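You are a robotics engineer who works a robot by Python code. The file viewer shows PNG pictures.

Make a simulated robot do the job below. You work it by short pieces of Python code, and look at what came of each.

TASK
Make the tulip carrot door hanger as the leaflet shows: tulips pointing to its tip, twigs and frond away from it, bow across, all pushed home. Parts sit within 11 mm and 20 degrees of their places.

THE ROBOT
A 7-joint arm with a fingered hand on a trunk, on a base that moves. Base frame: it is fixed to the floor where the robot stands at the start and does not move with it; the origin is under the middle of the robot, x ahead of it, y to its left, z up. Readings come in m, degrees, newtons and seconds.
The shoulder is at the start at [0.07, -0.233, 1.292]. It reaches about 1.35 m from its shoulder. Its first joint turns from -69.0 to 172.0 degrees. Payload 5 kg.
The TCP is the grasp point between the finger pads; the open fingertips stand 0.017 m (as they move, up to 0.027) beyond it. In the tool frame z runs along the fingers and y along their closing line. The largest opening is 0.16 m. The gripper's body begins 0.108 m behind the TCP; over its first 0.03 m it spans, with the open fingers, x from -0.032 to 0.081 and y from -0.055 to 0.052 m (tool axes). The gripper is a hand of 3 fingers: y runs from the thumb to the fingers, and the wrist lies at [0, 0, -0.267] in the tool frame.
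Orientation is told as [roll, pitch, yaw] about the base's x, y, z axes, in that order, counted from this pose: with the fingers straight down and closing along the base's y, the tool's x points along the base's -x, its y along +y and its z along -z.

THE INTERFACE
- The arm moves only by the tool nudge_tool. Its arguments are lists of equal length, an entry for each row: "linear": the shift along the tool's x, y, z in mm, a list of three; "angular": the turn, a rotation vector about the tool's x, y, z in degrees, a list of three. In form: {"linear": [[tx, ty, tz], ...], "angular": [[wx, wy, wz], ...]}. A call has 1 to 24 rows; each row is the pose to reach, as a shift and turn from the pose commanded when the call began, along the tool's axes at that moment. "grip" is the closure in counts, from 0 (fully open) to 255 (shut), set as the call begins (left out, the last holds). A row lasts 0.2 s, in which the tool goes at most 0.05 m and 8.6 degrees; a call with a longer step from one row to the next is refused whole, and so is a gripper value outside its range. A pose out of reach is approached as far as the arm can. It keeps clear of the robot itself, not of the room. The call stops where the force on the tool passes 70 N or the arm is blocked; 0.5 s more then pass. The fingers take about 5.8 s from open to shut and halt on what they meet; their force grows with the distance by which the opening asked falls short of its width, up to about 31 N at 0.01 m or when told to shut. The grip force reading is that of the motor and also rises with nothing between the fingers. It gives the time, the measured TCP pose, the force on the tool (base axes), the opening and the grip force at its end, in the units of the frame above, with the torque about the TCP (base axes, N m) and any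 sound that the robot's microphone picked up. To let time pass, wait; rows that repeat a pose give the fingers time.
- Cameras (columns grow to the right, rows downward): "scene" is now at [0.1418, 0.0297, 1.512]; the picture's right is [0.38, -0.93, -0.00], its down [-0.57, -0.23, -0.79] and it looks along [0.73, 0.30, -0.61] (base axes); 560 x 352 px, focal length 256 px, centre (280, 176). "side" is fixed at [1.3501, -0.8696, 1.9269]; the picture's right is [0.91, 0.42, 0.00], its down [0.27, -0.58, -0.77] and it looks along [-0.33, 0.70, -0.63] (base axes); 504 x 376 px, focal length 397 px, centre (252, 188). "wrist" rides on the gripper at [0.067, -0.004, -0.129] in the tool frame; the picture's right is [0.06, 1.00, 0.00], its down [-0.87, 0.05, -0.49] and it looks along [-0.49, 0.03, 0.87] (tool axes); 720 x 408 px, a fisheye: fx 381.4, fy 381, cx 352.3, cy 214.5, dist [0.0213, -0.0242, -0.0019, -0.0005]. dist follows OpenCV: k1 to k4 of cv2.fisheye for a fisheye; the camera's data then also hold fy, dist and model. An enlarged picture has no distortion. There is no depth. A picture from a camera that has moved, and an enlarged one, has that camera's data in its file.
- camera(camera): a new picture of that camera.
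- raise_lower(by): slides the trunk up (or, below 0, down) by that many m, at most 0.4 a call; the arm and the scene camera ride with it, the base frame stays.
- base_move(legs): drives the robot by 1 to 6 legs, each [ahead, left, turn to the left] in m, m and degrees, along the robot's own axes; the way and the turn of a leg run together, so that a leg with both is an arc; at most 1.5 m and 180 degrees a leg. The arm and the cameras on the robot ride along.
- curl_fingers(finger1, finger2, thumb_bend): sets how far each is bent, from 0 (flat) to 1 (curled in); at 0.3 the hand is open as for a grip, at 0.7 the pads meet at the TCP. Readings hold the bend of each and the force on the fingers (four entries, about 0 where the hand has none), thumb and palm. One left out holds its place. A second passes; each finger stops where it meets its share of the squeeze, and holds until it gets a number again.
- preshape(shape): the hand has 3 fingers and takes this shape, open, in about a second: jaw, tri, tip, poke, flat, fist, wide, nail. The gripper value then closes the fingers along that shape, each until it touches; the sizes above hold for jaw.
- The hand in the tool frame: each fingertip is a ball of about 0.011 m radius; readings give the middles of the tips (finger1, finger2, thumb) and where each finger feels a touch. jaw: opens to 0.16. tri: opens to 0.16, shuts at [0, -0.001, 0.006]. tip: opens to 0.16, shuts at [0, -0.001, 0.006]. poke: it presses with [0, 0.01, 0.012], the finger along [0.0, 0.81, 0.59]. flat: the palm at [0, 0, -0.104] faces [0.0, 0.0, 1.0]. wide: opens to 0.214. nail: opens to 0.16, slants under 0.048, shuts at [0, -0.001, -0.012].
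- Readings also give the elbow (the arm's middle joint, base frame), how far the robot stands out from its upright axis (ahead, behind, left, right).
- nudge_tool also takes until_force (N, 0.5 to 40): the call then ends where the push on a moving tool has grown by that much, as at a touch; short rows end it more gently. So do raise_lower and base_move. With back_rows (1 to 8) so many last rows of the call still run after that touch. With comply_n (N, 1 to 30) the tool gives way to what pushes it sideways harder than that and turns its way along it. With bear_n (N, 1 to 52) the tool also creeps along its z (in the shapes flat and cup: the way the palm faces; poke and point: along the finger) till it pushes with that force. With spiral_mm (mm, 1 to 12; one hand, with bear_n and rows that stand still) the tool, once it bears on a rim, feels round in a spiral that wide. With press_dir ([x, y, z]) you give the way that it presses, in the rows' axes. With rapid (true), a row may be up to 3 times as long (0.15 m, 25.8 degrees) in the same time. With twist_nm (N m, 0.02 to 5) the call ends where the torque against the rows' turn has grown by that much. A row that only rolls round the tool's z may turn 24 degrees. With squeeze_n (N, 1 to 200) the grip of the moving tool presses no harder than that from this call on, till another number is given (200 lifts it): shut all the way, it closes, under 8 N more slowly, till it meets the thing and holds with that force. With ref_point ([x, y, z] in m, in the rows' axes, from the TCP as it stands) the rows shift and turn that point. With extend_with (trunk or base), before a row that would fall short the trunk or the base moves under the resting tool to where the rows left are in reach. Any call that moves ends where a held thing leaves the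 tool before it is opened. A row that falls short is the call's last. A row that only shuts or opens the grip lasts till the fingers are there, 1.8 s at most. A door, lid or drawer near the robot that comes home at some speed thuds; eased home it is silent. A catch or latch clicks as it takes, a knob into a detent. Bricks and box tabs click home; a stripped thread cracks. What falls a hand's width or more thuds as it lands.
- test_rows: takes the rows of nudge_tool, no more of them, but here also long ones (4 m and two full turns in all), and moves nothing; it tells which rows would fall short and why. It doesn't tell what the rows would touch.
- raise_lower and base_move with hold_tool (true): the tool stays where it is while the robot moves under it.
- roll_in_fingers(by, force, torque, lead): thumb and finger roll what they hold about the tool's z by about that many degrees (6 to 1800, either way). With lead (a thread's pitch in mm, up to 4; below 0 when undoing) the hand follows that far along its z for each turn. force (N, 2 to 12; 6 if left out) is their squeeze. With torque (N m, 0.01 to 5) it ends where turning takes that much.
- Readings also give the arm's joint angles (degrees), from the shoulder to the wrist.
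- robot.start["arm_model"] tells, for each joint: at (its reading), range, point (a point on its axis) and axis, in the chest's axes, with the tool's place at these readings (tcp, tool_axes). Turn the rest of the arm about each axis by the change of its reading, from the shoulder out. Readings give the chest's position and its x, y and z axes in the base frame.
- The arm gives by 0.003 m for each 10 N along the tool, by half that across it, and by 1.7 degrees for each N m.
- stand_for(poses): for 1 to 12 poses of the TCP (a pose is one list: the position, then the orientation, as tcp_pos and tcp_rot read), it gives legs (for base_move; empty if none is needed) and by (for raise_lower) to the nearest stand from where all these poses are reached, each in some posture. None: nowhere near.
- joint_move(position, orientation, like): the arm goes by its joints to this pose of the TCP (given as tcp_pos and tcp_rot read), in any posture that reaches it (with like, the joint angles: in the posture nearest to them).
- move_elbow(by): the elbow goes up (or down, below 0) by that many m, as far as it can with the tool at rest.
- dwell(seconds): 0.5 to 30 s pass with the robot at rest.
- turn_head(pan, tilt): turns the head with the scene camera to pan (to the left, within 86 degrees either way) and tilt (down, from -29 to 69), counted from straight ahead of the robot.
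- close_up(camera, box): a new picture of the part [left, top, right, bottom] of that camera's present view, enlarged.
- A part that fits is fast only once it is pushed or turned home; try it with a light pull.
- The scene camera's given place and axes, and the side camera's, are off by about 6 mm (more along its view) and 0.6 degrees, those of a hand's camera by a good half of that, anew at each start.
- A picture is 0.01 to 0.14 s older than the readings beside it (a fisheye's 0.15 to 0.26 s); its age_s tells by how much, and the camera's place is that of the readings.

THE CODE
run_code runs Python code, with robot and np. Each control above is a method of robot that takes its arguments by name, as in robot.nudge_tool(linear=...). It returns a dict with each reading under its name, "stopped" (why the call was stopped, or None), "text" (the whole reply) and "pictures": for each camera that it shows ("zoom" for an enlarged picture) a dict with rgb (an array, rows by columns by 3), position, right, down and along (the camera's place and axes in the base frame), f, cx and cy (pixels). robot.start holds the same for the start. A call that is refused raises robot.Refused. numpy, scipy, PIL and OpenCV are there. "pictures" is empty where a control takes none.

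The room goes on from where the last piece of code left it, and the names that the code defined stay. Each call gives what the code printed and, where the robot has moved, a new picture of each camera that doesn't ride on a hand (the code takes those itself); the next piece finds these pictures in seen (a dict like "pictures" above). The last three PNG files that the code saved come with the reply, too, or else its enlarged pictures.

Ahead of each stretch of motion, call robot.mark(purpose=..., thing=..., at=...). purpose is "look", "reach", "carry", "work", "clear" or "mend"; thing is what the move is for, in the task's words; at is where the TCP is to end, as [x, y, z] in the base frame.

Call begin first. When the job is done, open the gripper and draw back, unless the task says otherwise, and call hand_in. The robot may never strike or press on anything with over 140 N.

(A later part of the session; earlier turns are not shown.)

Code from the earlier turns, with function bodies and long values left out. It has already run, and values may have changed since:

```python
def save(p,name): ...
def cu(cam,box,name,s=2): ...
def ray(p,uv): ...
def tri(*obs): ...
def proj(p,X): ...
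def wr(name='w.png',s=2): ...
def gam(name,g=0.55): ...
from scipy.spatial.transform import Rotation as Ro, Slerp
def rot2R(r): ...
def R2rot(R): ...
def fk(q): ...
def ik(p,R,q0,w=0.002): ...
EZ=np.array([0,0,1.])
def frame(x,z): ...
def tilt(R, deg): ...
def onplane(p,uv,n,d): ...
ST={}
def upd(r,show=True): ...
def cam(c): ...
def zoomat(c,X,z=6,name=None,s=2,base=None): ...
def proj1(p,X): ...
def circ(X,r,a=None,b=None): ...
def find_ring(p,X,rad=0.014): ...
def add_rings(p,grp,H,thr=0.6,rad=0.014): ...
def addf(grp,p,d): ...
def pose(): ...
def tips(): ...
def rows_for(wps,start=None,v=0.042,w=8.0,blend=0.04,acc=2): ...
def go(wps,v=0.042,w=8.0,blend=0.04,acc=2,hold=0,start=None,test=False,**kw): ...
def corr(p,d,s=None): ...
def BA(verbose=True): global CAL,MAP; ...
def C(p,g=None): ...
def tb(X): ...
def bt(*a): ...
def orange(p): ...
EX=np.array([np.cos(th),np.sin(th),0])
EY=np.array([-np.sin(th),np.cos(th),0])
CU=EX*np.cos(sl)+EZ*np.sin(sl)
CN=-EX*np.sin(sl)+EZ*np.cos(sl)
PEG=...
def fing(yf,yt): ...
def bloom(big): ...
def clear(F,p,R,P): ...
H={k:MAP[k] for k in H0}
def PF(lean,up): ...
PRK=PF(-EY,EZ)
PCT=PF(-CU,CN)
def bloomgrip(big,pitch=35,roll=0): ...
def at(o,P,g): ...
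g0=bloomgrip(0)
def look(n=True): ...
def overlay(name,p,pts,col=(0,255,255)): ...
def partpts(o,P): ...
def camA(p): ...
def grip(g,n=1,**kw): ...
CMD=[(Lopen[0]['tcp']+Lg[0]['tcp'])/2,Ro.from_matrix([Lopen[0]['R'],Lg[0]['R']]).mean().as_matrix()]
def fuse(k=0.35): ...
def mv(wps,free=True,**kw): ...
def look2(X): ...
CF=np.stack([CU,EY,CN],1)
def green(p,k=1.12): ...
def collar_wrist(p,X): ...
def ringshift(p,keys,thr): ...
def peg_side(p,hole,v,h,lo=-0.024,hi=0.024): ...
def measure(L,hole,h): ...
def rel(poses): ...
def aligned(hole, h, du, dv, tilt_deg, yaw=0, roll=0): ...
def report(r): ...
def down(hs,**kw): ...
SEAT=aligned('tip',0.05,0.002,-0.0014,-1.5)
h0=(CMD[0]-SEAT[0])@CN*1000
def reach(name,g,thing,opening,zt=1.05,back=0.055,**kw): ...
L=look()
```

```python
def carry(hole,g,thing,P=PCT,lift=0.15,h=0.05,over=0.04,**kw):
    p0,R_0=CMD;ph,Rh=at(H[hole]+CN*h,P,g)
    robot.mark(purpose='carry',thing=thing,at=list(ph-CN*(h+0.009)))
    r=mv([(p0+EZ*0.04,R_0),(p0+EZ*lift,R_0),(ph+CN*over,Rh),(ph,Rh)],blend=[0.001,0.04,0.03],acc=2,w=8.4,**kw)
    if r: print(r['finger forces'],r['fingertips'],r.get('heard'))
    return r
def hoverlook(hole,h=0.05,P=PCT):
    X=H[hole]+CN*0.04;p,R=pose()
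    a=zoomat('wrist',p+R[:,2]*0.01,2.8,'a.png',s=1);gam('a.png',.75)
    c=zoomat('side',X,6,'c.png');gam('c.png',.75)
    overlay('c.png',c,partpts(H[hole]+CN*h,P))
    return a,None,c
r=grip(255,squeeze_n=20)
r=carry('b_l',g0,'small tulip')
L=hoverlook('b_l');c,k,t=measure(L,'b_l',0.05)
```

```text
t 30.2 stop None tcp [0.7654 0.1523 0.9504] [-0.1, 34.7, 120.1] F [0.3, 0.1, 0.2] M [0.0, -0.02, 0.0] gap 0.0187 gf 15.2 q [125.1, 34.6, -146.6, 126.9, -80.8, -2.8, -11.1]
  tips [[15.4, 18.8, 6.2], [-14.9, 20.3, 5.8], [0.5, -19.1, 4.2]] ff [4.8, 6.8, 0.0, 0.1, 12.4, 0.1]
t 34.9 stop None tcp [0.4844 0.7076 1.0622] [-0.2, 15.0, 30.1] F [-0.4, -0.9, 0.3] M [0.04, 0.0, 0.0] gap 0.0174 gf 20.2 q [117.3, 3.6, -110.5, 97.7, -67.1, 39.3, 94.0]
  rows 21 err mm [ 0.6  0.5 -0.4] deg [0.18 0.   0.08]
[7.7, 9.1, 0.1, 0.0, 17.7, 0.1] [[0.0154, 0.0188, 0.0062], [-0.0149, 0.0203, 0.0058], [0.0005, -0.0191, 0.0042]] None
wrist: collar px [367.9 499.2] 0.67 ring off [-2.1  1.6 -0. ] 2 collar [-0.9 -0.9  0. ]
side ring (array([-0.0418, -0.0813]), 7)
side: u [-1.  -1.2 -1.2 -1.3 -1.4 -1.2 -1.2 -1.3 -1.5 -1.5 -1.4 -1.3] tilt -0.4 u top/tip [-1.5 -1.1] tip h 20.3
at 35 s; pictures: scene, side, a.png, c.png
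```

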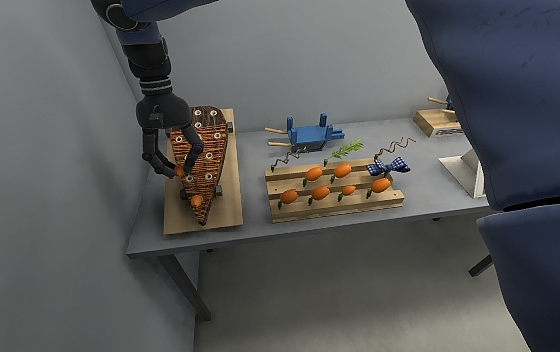

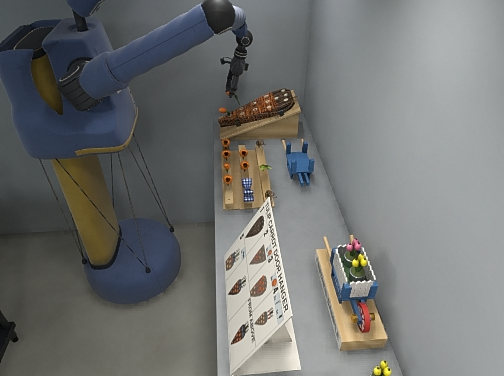

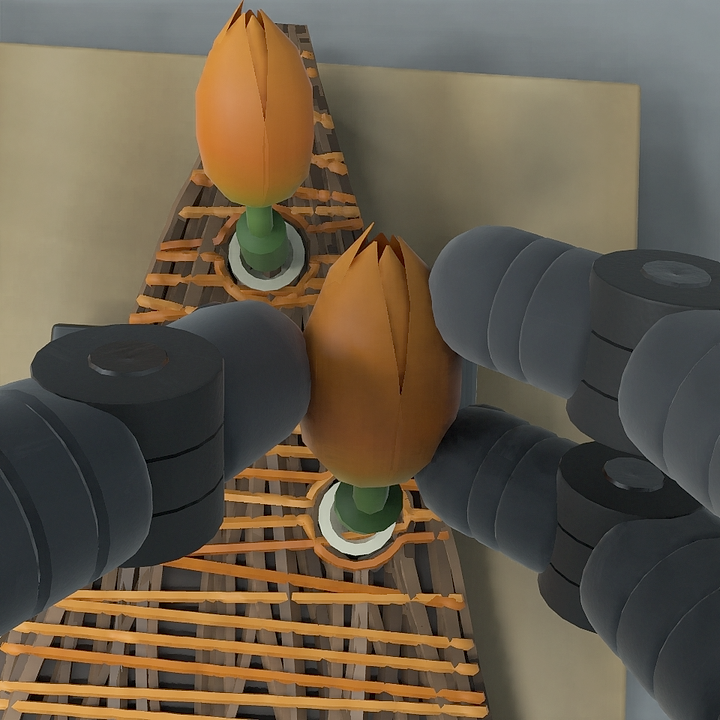

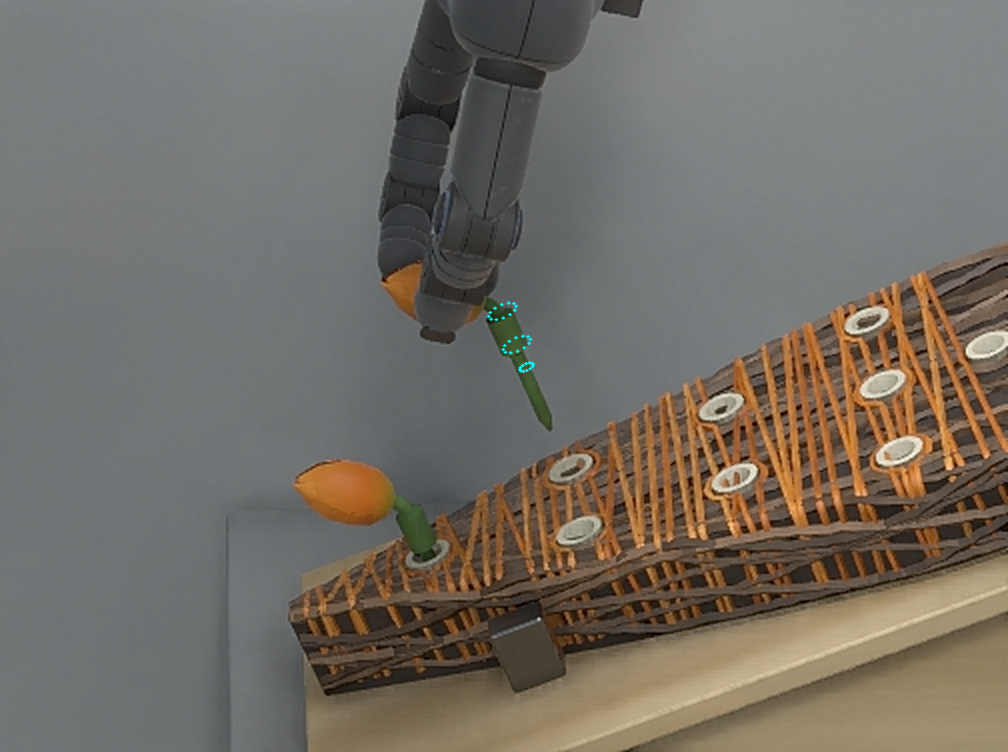

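```python
def insert(thing,F=7,hs=(45,38,31,26,21,16,11,6,2,-1.5,-4.5,-7,-9,-11,-12.5,-14,-15.5,-17)):
    robot.mark(purpose='work',thing=thing,at=list(SEAT[0]-CN*0.009))
    r=down(list(hs),until_force=F)
    if r.get('heard')!='snap': return False
    return pull()
def pull(d=1.8):
    h0=(CMD[0]-SEAT[0])@CN*1000+max(0,np.array(ST['wrist_force'])@CN)*0.3
    r=down([h0+d]*3)
    return np.array(r['wrist_force'])@CN<-2
SEAT=aligned('b_l',0.05,-0.0013,-0.0006,-0.4)
ok=insert('small tulip');print(ok)
L=hoverlook('b_l',-0.009)
```

```text
t 38.5 stop stopped in row 15: the force on the tool changed by as much as was asked; the commanded pose now lies on the row's line, as far along as the tool got tcp [0.5023 0.7182 1.0096] [-0.1, 15.6, 30.2] F [-0.1, -0.8, 2.5] M [-0.03, 0.01, 0.01] gap 0.0193 gf 19.9 q [113.9, 2.3, -113.5, 94.7, -65.4, 37.3, 91.8]
  uvh [ 0.4 -0.1 -7. ] F uvn [ 0.4 -0.6  2.5] ff [8.1, 9.5, 0.0, 0.1, 19.2, 0.1] {'heard': 'snap', 'stopped in row 15': "the force on the tool changed by as much as was asked; the commanded pose now lies on the row's line, as far along as the tool got"}
t 39.1 stop None tcp [0.5021 0.7181 1.0098] [-0.1, 15.5, 30.2] F [4.9, 2.0, -1.9] M [-0.04, -0.03, 0.01] gap 0.0193 gf 20.0 q [113.9, 2.4, -113.4, 94.9, -65.4, 37.1, 92.0]
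  uvh [ 0.2 -0.1 -6.8] F uvn [ 3.3 -0.7 -2.8] ff [7.0, 10.7, 0.0, 0.0, 18.9, 0.0] {}
True
at 39 s; pictures: scene, side, a.png, c.png
```

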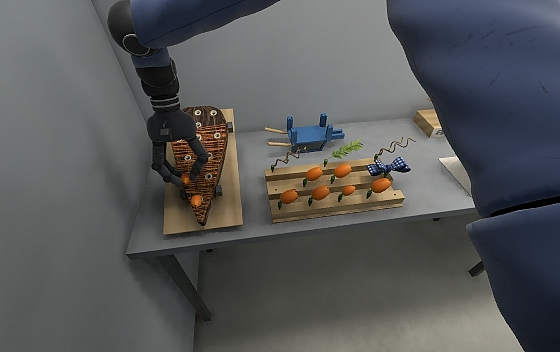

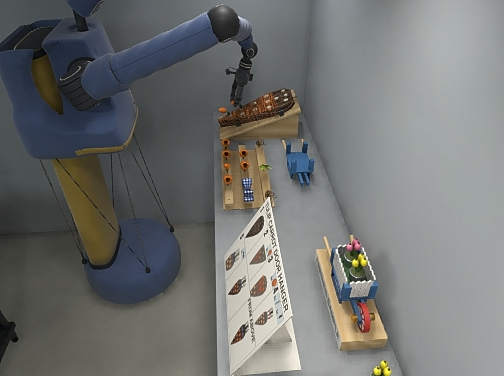

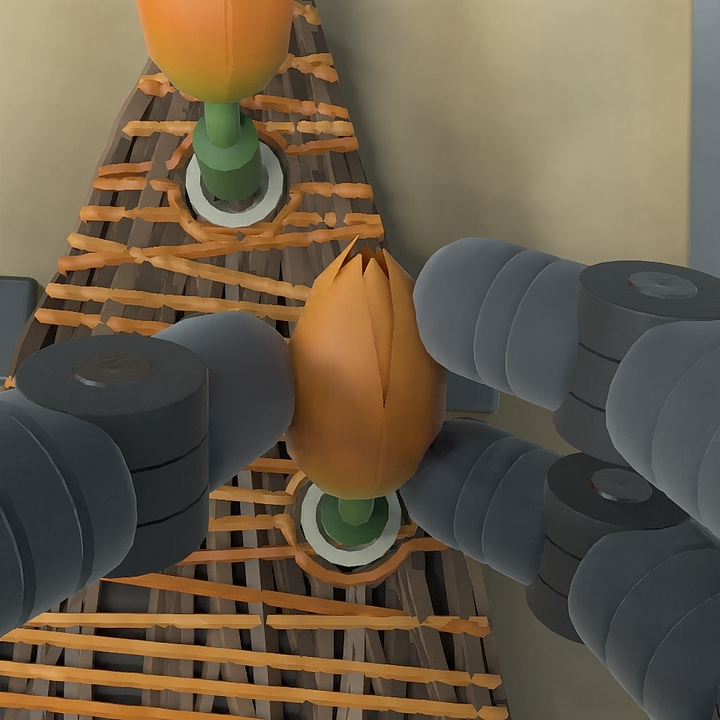

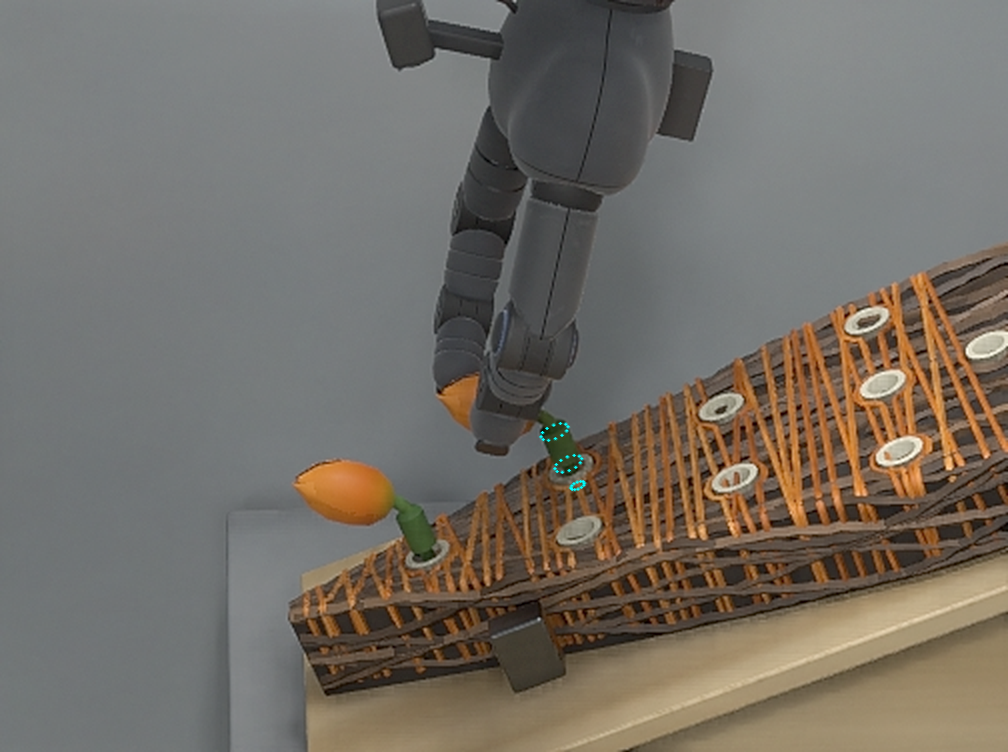

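```python
def release(thing,g):
    robot.mark(purpose='clear',thing=thing,at=list(CMD[0]-CMD[1][:,2]*0.05))
    r=grip(g);fuse();print(r.get('heard'));return r
g1=bloomgrip(0,35,7)
release('small tulip',199)
r=reach('B1',g1,'small tulip',199,test=True)
r=reach('B1',g1,'small tulip',199)
L=look()
```

```text
t 41.2 stop None tcp [0.5021 0.7184 1.0098] [-0.1, 15.5, 30.2] F [-0.2, -0.1, 1.2] M [0.02, 0.03, 0.01] gap 0.0346 gf 0.1 q [113.9, 2.4, -113.4, 94.7, -65.4, 37.2, 91.9]
  tips [[14.3, 26.6, 5.1], [-14.8, 27.6, 6.1], [-0.1, -30.2, 5.4]] ff [0.0, 0.1, 0.1, 0.0, 0.0, 0.0]
None
16 every row is in reach
fingertips at the last pose, as now bent (base frame): [[0.658, 0.281, 0.957], [0.645, 0.302, 0.94], [0.703, 0.318, 0.943]]
t 44.9 stop None tcp [0.6759 0.3068 0.9503] [7.0, 34.8, 120.0] F [-0.1, 0.2, -0.3] M [0.0, 0.03, -0.03] gap 0.035 gf 0.0 q [124.9, 11.1, -144.7, 122.0, -70.2, 18.6, 1.3]
  rows 16 err mm [ 0.  -0.8  0.4] deg [-0.1  -0.22  0.12]
at 45 s; pictures: scene, side, a.png, b.png, c.png
```

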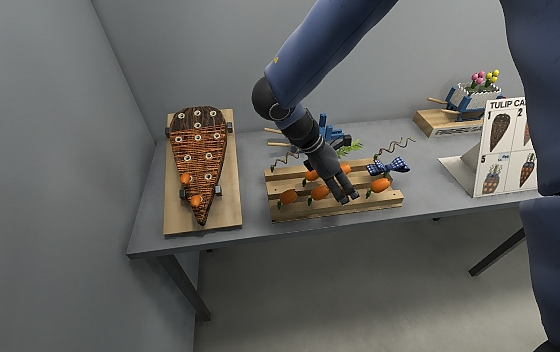

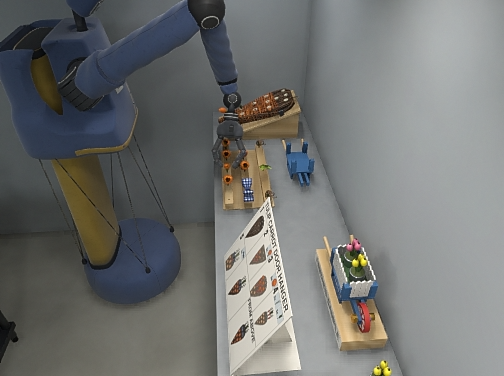

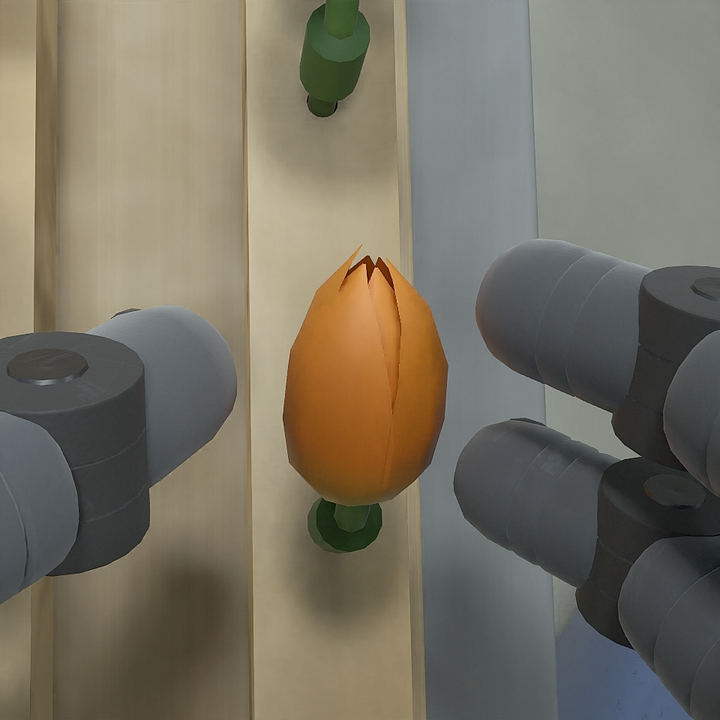

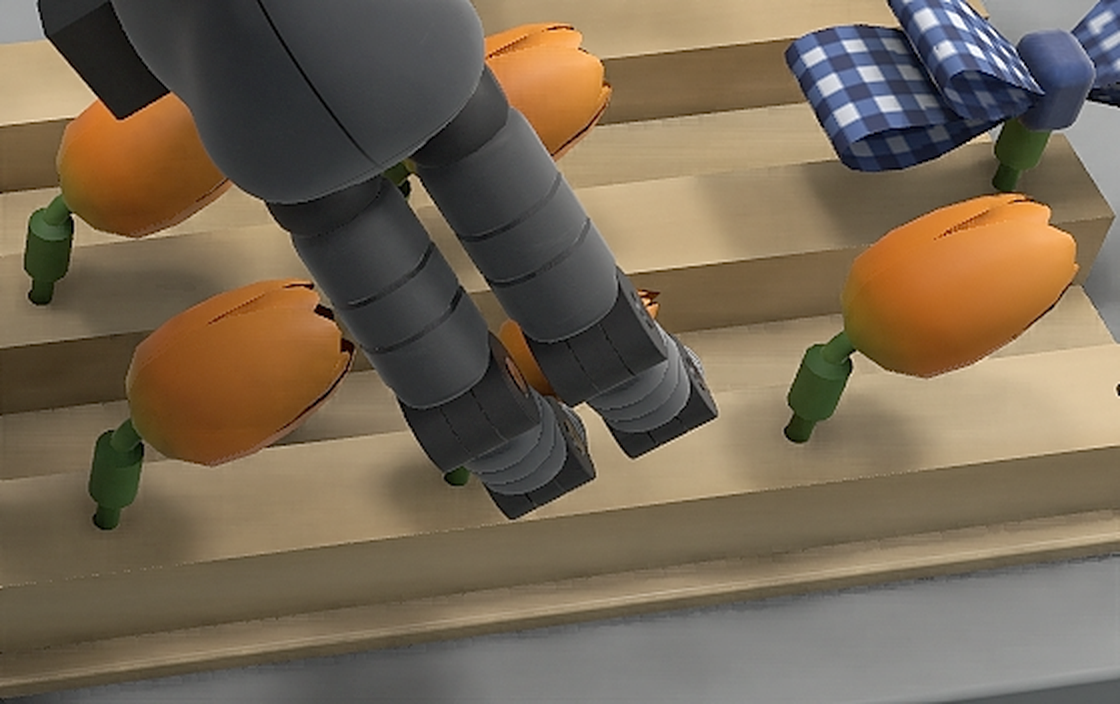

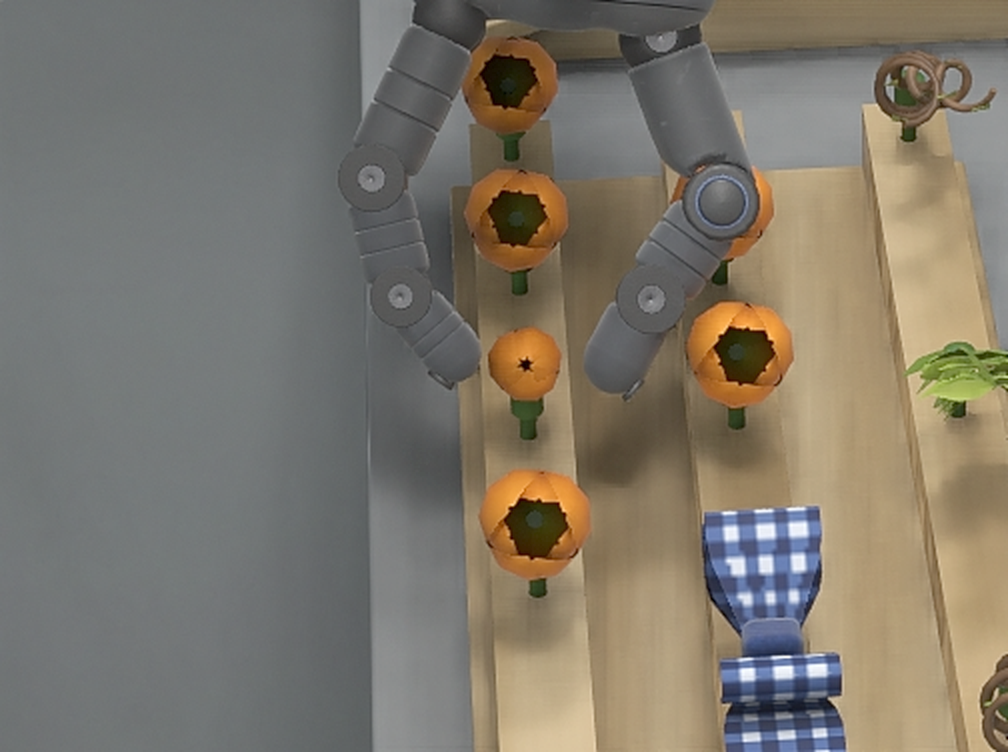

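```python
r=grip(255,squeeze_n=20)
r=carry('b_r',g1,'small tulip')
L=hoverlook('b_r');c,k,t=measure(L,'b_r',0.05)
```

```text
t 46.3 stop None tcp [0.6758 0.307  0.9505] [7.0, 34.8, 120.0] F [0.1, 0.2, 0.4] M [-0.02, 0.01, -0.02] gap 0.0176 gf 14.3 q [125.0, 11.2, -144.7, 122.0, -70.1, 18.5, 1.3]
  tips [[15.4, 18.1, 6.8], [-14.7, 20.1, 5.4], [-0.3, -19.4, 3.8]] ff [5.8, 6.7, 0.0, 0.0, 13.0, 0.0]
t 50.2 stop None tcp [0.5091 0.6595 1.0639] [7.0, 15.1, 30.4] F [-0.6, -0.4, 0.0] M [-0.01, -0.02, -0.01] gap 0.0173 gf 20.0 q [116.1, 13.8, -109.2, 105.2, -62.8, 35.7, 94.9]
  rows 17 err mm [-2.2  0.9  1.4] deg [ 0.06  0.13 -0.2 ]
[8.2, 9.6, 0.0, 0.0, 18.7, 0.1] [[0.0154, 0.0181, 0.0068], [-0.0147, 0.0201, 0.0054], [0.0002, -0.0194, 0.0046]] None
wrist: collar px [353.6 518.7] 0.45 ring off [-0.9  0.6  0. ] 1 collar [-1.3 -0.3 -0. ]
side ring (array([-0.0148, -0.156 ]), 6)
side: u [ 2.5  3.4  3.8  3.8  4.2  4.2  3.7  2.  -1.6 -1.8 -1.5 -1.2] tilt -7.9 u top/tip [-2.2  5.2] tip h 24.2
at 50 s; pictures: scene, side, a.png, c.png
```

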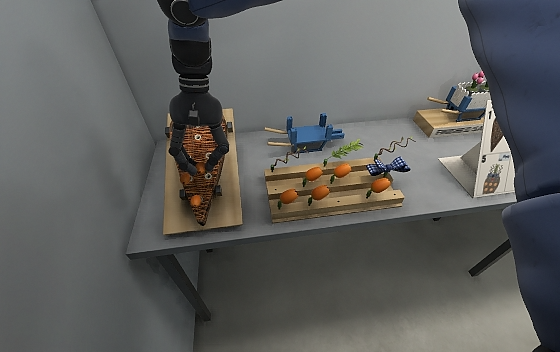

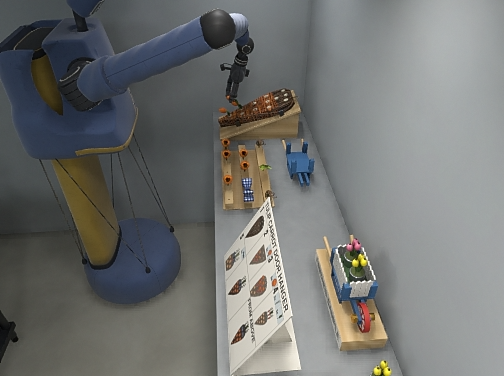

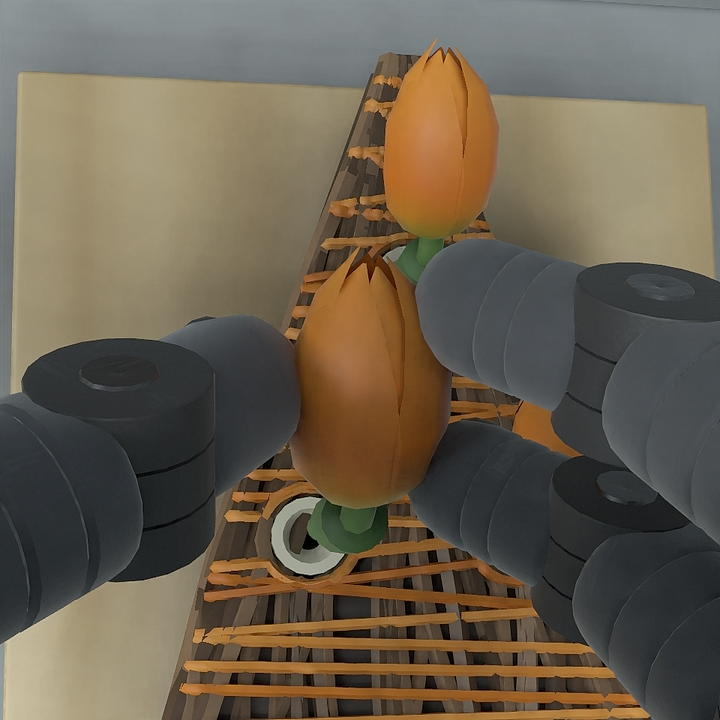

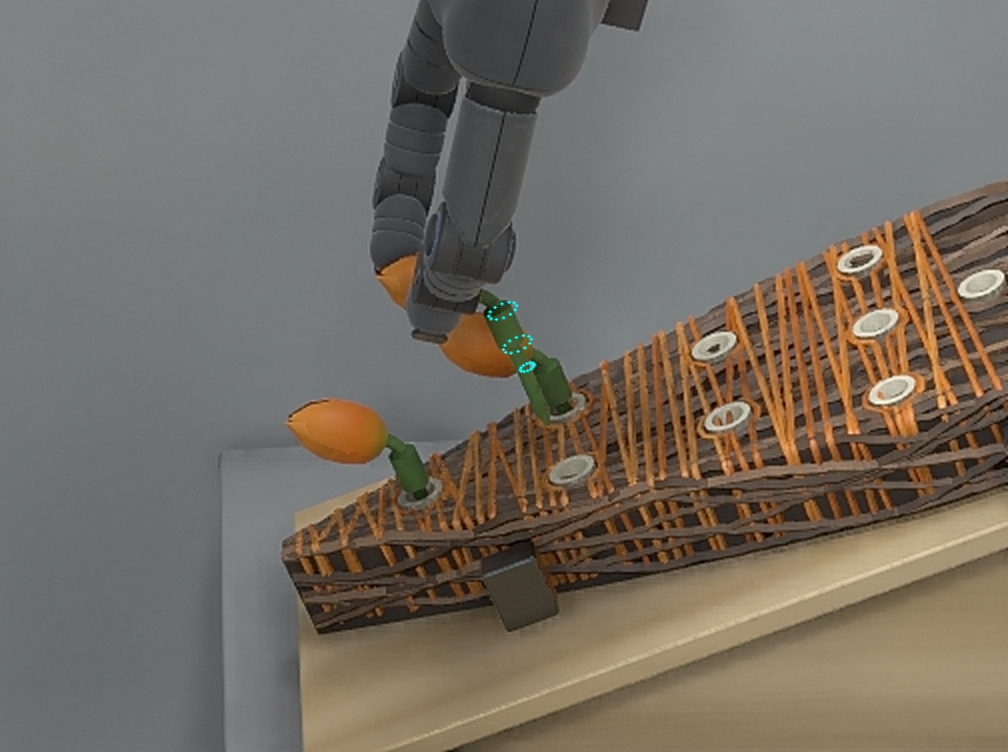

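```python
SEAT=aligned('b_r',0.05,-0.0014,-0.0003,0.3)
ok=insert('small tulip');print(ok)
L=hoverlook('b_r',-0.008)
```

```text
t 53.9 stop stopped in row 15: the force on the tool changed by as much as was asked; the commanded pose now lies on the row's line, as far along as the tool got tcp [0.5287 0.6711 1.0088] [6.9, 14.7, 30.5] F [0.1, -0.9, 2.2] M [0.02, 0.03, 0.03] gap 0.0174 gf 20.0 q [112.5, 12.7, -112.0, 102.6, -61.3, 32.2, 92.4]
  uvh [ 0.3  0.5 -8.1] F uvn [ 0.4 -0.8  2.2] ff [9.1, 9.7, 0.0, 0.1, 19.5, 0.1] {'heard': 'snap', 'stopped in row 15': "the force on the tool changed by as much as was asked; the commanded pose now lies on the row's line, as far along as the tool got"}
t 54.6 stop None tcp [0.5285 0.671  1.0091] [6.8, 14.6, 30.5] F [4.4, 0.5, -2.2] M [0.02, -0.03, -0.01] gap 0.0172 gf 19.9 q [112.5, 12.7, -111.9, 102.8, -61.3, 32.0, 92.6]
  uvh [ 0.2  0.5 -7.8] F uvn [ 2.6 -1.6 -3. ] ff [7.9, 10.2, 0.1, 0.0, 18.9, 0.1] {}
True
at 55 s; pictures: scene, side, a.png, c.png
```

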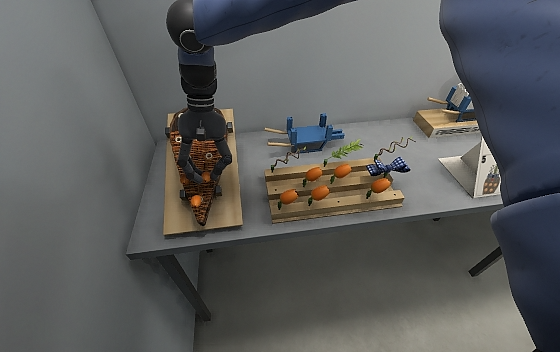

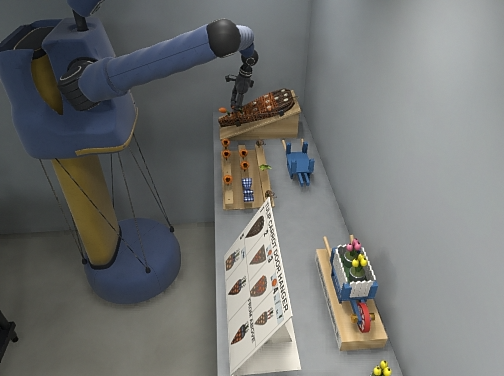

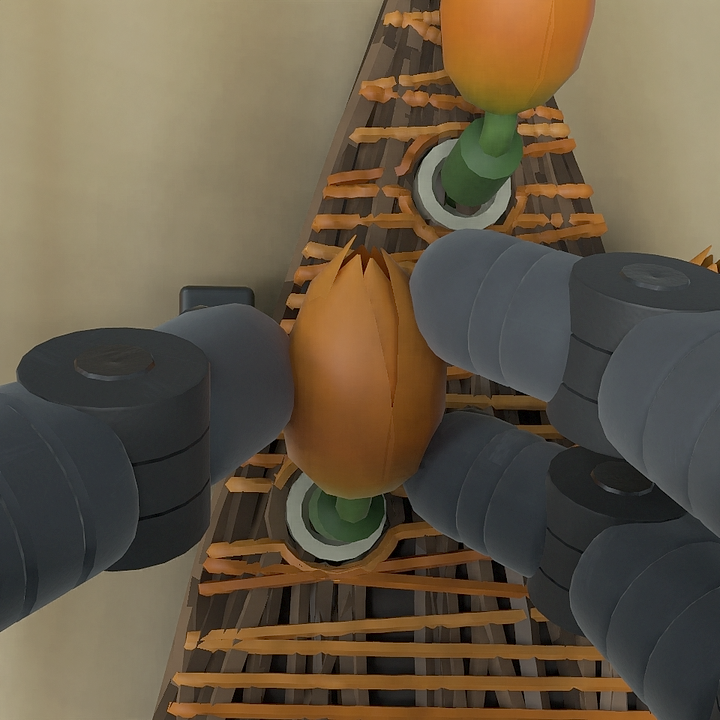

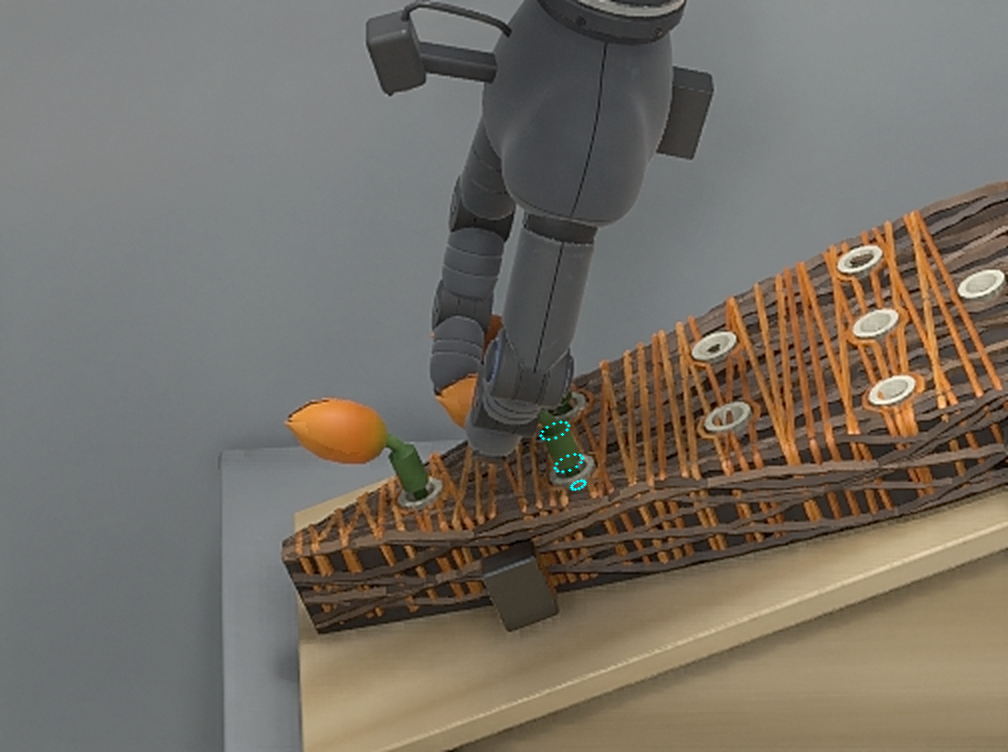

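```python
def back(d=0.045): return mv([(CMD[0]-CMD[1][:,2]*d,CMD[1])],acc=1)
def reach2(name,g,thing,opening,zt=1.06,**kw):
    p,R=at(PEG[name]+EX*0.0007,PRK,g);top=np.r_[p[:2],zt]
    robot.mark(purpose='reach',thing=thing,at=list(p))
    return mv([(CMD[0]+EZ*0.025-EY*0.025,CMD[1]),(top,R),(p,R)],blend=[0.02,0.04],w=8.4,grip=opening,**kw)
release('small tulip',209);back()
G0=bloomgrip(1,35,0)
r=reach2('T5',G0,'large tulip',180,test=True)
r=reach2('T5',G0,'large tulip',180)
L=look()
```

```text
t 56.3 stop None tcp [0.5286 0.6711 1.009 ] [6.9, 14.6, 30.5] F [-0.5, 0.0, 0.1] M [-0.01, 0.02, 0.0] gap 0.0289 gf 0.1 q [112.5, 12.7, -112.0, 102.7, -61.3, 32.1, 92.4]
  tips [[15.4, 24.4, 6.0], [-14.8, 24.3, 5.9], [0.4, -26.3, 5.2]] ff [0.1, 0.0, 0.0, 0.0, 0.0, 0.1]
None
t 57.7 stop None tcp [0.5408 0.6708 1.0548] [6.9, 14.6, 30.5] F [0.1, -0.4, 0.1] M [0.0, 0.02, 0.0] gap 0.0295 gf 0.0 q [115.2, 13.3, -110.5, 101.4, -63.7, 35.6, 90.8]
  rows 3 err mm [-0.4 -0.6  1.6] deg [ 0.1  -0.07 -0.16]
17 every row is in reach
fingertips at the last pose, as now bent (base frame): [[0.727, 0.313, 0.956], [0.715, 0.334, 0.939], [0.765, 0.35, 0.948]]
t 62.1 stop None tcp [0.7403 0.3408 0.9515] [0.0, 35.0, 119.9] F [0.6, 0.6, 0.5] M [-0.02, -0.01, 0.02] gap 0.047 gf 0.0 q [125.1, 10.2, -146.7, 117.0, -69.2, 12.9, -3.1]
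  rows 17 err mm [-1.2  1.8 -0.8] deg [-0.16  0.    0.23]
at 62 s; pictures: scene, side, a.png, b.png, c.png
```

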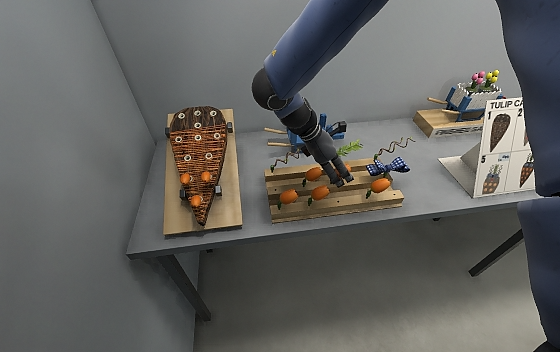

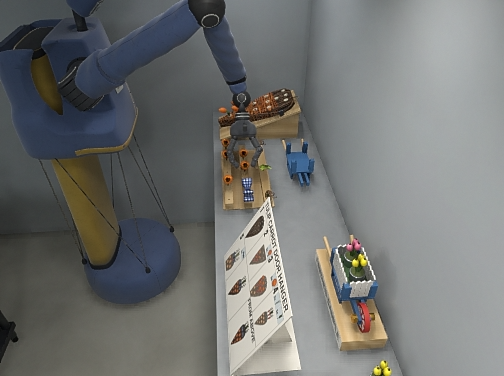

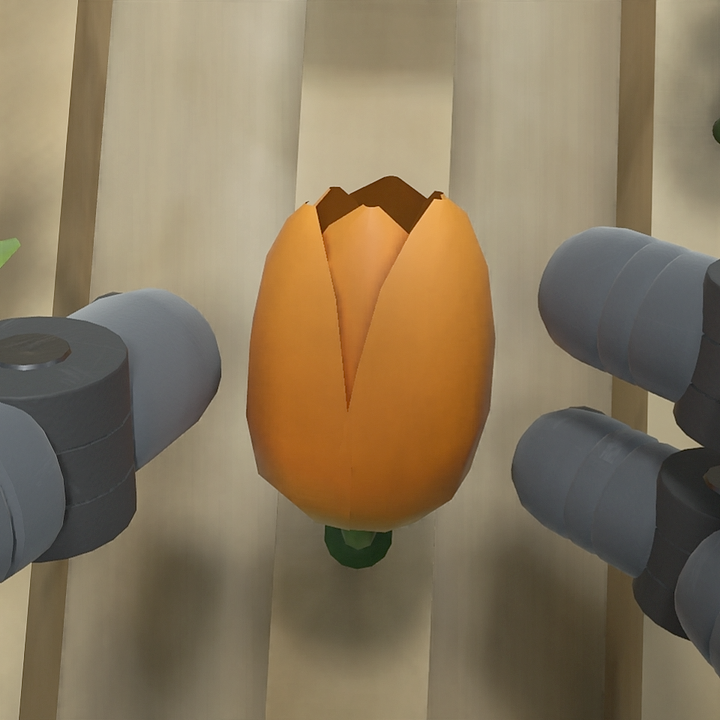

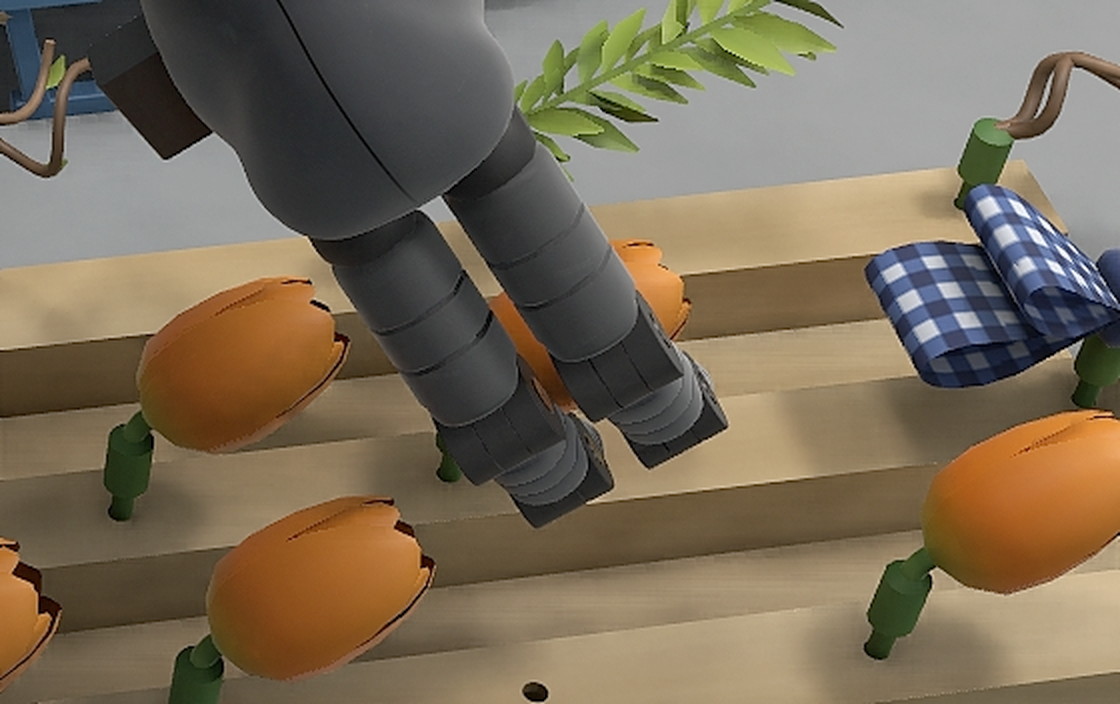

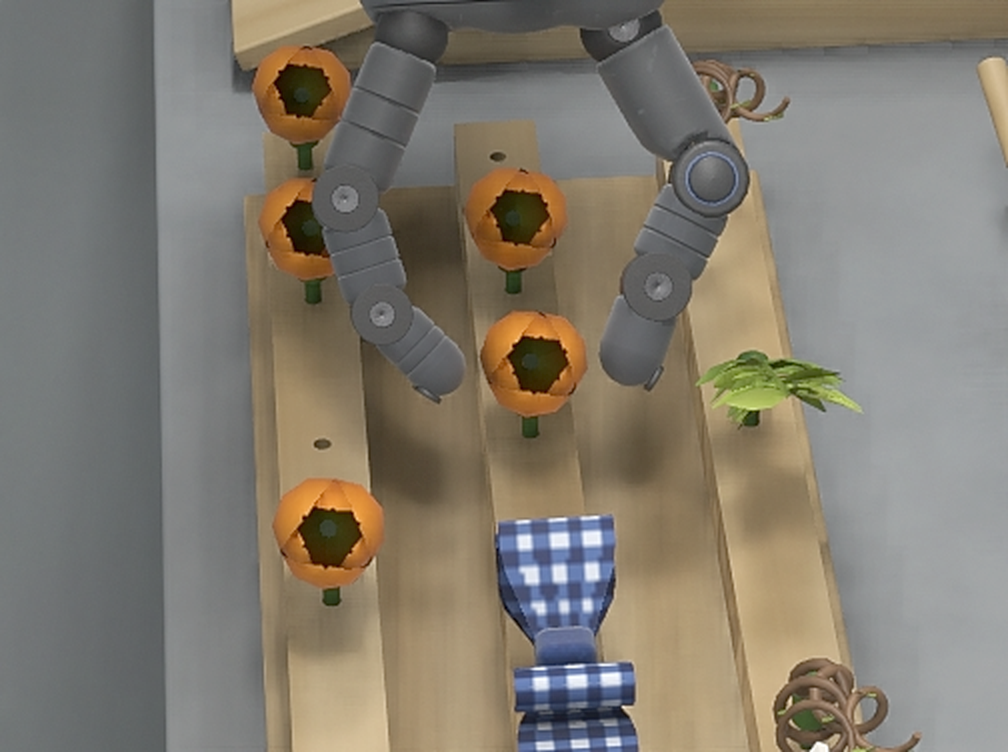

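```python
r=grip(255,squeeze_n=20)
r=carry('m_l',G0,'large tulip',lift=0.16)
L=hoverlook('m_l');c,k,t=measure(L,'m_l',0.05)
```

```text
t 63.6 stop None tcp [0.7405 0.3408 0.9515] [-0.1, 35.0, 119.8] F [0.2, 0.8, 0.1] M [0.04, -0.04, -0.01] gap 0.0309 gf 20.2 q [125.1, 10.2, -146.7, 117.0, -69.2, 12.9, -3.1]
  tips [[15.4, 25.6, 6.0], [-14.8, 25.9, 5.8], [0.2, -25.6, 3.5]] ff [8.5, 8.0, 0.0, 0.0, 17.4, 0.1]
t 68.3 stop None tcp [0.5311 0.7393 1.0854] [0.1, 14.9, 30.0] F [-0.5, -0.6, 0.1] M [0.0, 0.0, -0.03] gap 0.0309 gf 20.1 q [119.1, 1.3, -113.7, 89.1, -68.4, 44.1, 86.8]
  rows 18 err mm [-1.   0.3 -0.6] deg [-0.15 -0.1   0.17]
[9.0, 8.1, 0.1, 0.0, 17.1, 0.0] [[0.0154, 0.0256, 0.006], [-0.0147, 0.0253, 0.0059], [0.0002, -0.0256, 0.0035]] None
wrist: collar px [343.1 532.3] 0.72 ring off [-2.7 -0.4  0. ] 2 collar [-1.2 -2.5 -0. ]
side ring (array([-0.0728, -0.1534]), 10)
side: u [ 0.  -0.  -0.1 -0.3 -0.4 -0.5 -0.6 -0.9 -0.9 -1.2 -1.1 -1.2] tilt -1.7 u top/tip [-1.5  0.2] tip h 24.2
at 68 s; pictures: scene, side, a.png, c.png
```

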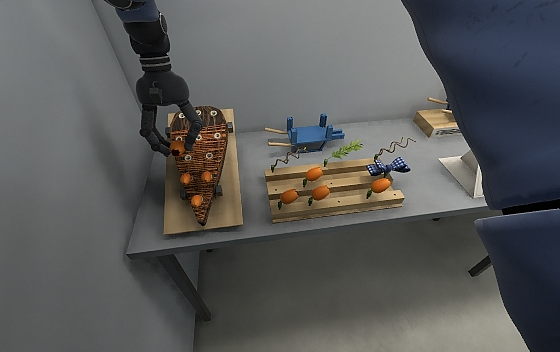

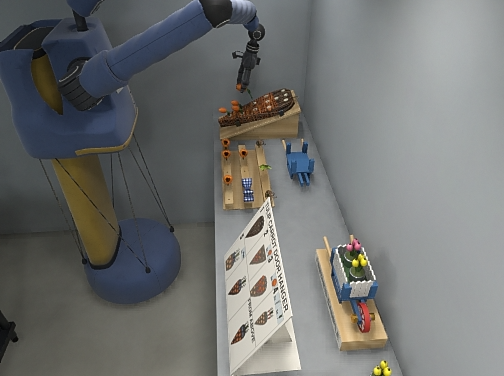

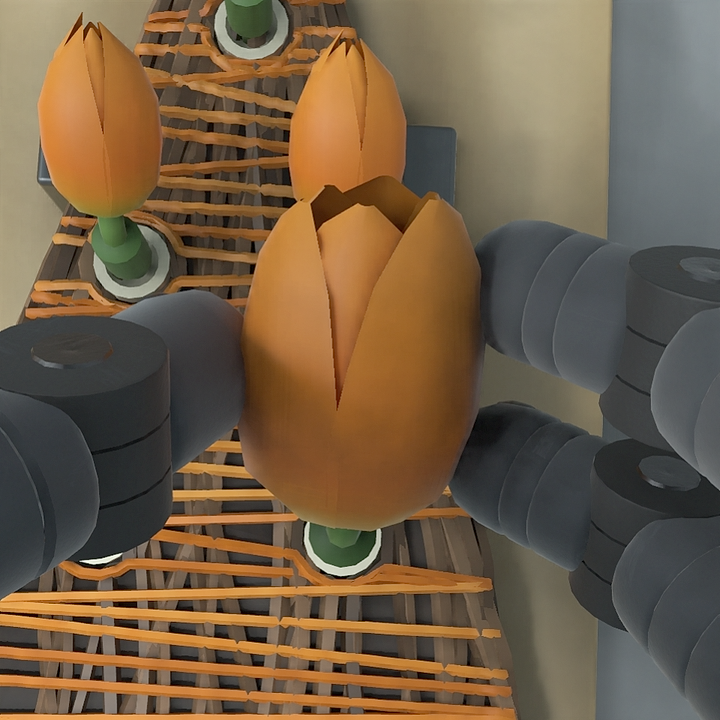

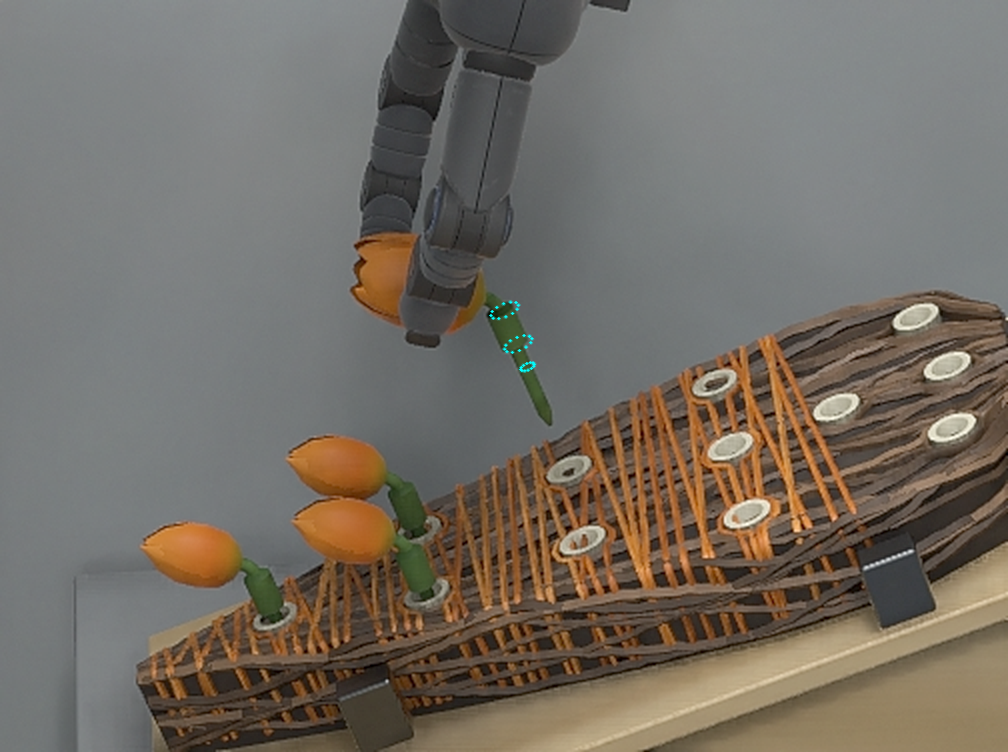

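```python
SEAT=aligned('m_l',0.05,-0.0014,-0.002,-1.4)
ok=insert('large tulip');print(ok)
L=hoverlook('m_l',-0.008)
```

```text
t 72.1 stop stopped in row 16: the force on the tool changed by as much as was asked; the commanded pose now lies on the row's line, as far along as the tool got tcp [0.5507 0.7526 1.0327] [-0.1, 16.4, 30.1] F [-2.0, 1.4, 1.1] M [0.01, 0.0, 0.0] gap 0.0313 gf 20.1 q [115.3, -0.7, -116.9, 84.9, -67.0, 43.6, 84.2]
  uvh [ 1.3 -0.2 -8.3] F uvn [-0.6  2.2  1.4] ff [10.6, 8.6, 0.0, 0.0, 17.0, 0.0] {'heard': 'snap', 'stopped in row 16': "the force on the tool changed by as much as was asked; the commanded pose now lies on the row's line, as far along as the tool got"}
t 72.8 stop None tcp [0.5506 0.7525 1.0328] [-0.1, 16.3, 30.0] F [0.0, 3.3, -2.3] M [0.01, 0.05, 0.01] gap 0.0313 gf 20.0 q [115.4, -0.6, -116.8, 85.1, -67.0, 43.4, 84.4]
  uvh [ 1.3 -0.2 -8.2] F uvn [ 0.4  2.6 -1.7] ff [10.4, 9.3, 0.0, 0.0, 16.2, 0.1] {}
True
at 73 s; pictures: scene, side, a.png, c.png
```

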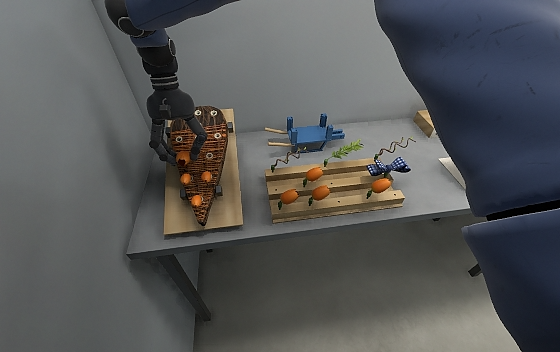

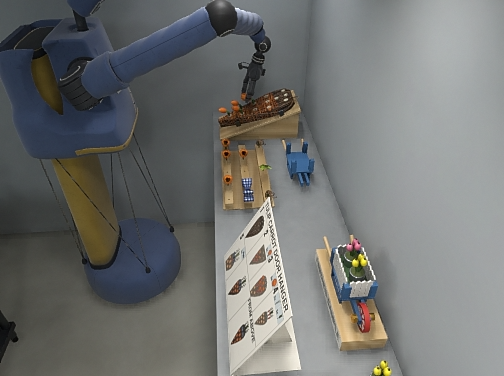

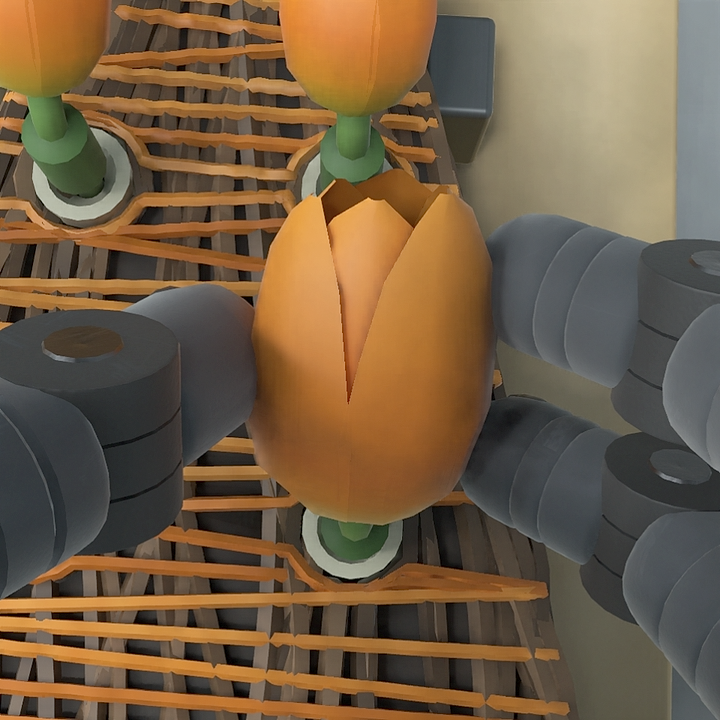

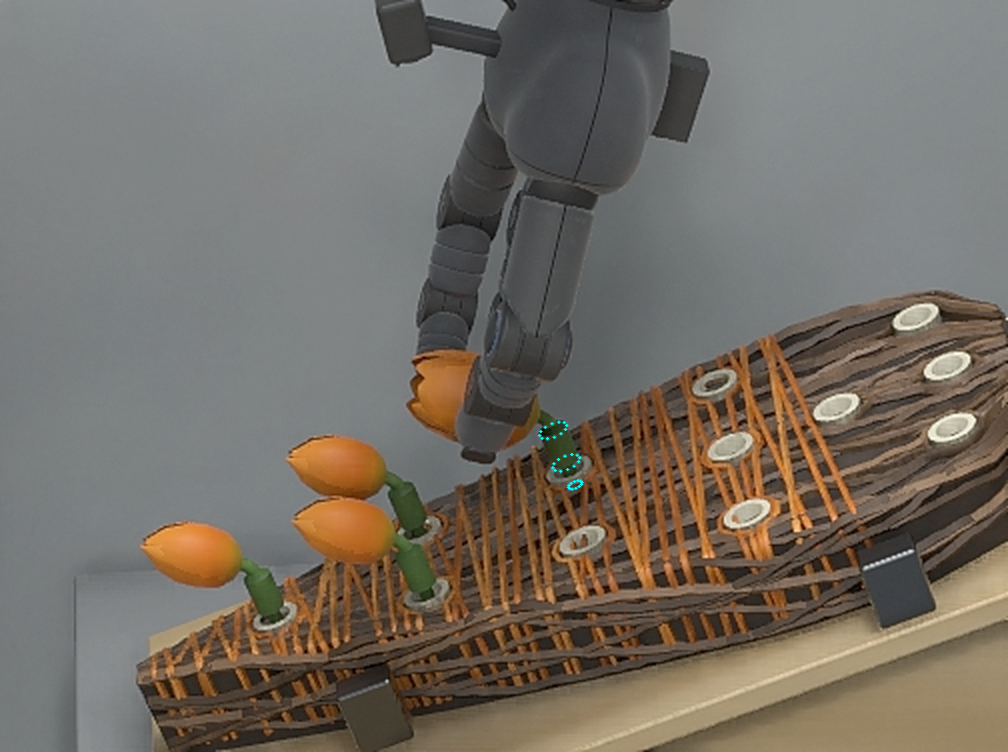

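```python
pull.__defaults__=(2.1,)
release('large tulip',181)
G1=bloomgrip(1,35,11)
r=reach('T3',G1,'large tulip',181,zt=1.06,test=True)
r=reach('T3',G1,'large tulip',181,zt=1.06)
L=look()
```

```text
t 74.0 stop None tcp [0.5502 0.7503 1.0325] [-0.1, 16.3, 30.0] F [0.2, 0.5, -0.2] M [0.03, 0.02, -0.01] gap 0.0468 gf 0.1 q [115.4, -0.5, -116.8, 85.2, -67.1, 43.5, 84.4]
  tips [[14.5, 33.7, 5.7], [-15.3, 35.0, 6.1], [0.0, -35.6, 4.6]] ff [0.0, 0.1, 0.0, 0.1, 0.0, 0.0]
None
19 every row is in reach
fingertips at the last pose, as now bent (base frame): [[0.7, 0.197, 0.962], [0.686, 0.218, 0.945], [0.756, 0.236, 0.943]]
t 78.9 stop None tcp [0.7237 0.2265 0.9539] [10.8, 34.9, 120.2] F [-0.4, -0.6, -0.7] M [0.0, -0.01, 0.01] gap 0.0467 gf 0.0 q [124.2, 22.2, -146.4, 120.8, -76.6, 15.6, -8.5]
  rows 19 err mm [0.7 0.8 1.9] deg [ 0.21 -0.1  -0.04]
at 79 s; pictures: scene, side, a.png, b.png, c.png
```

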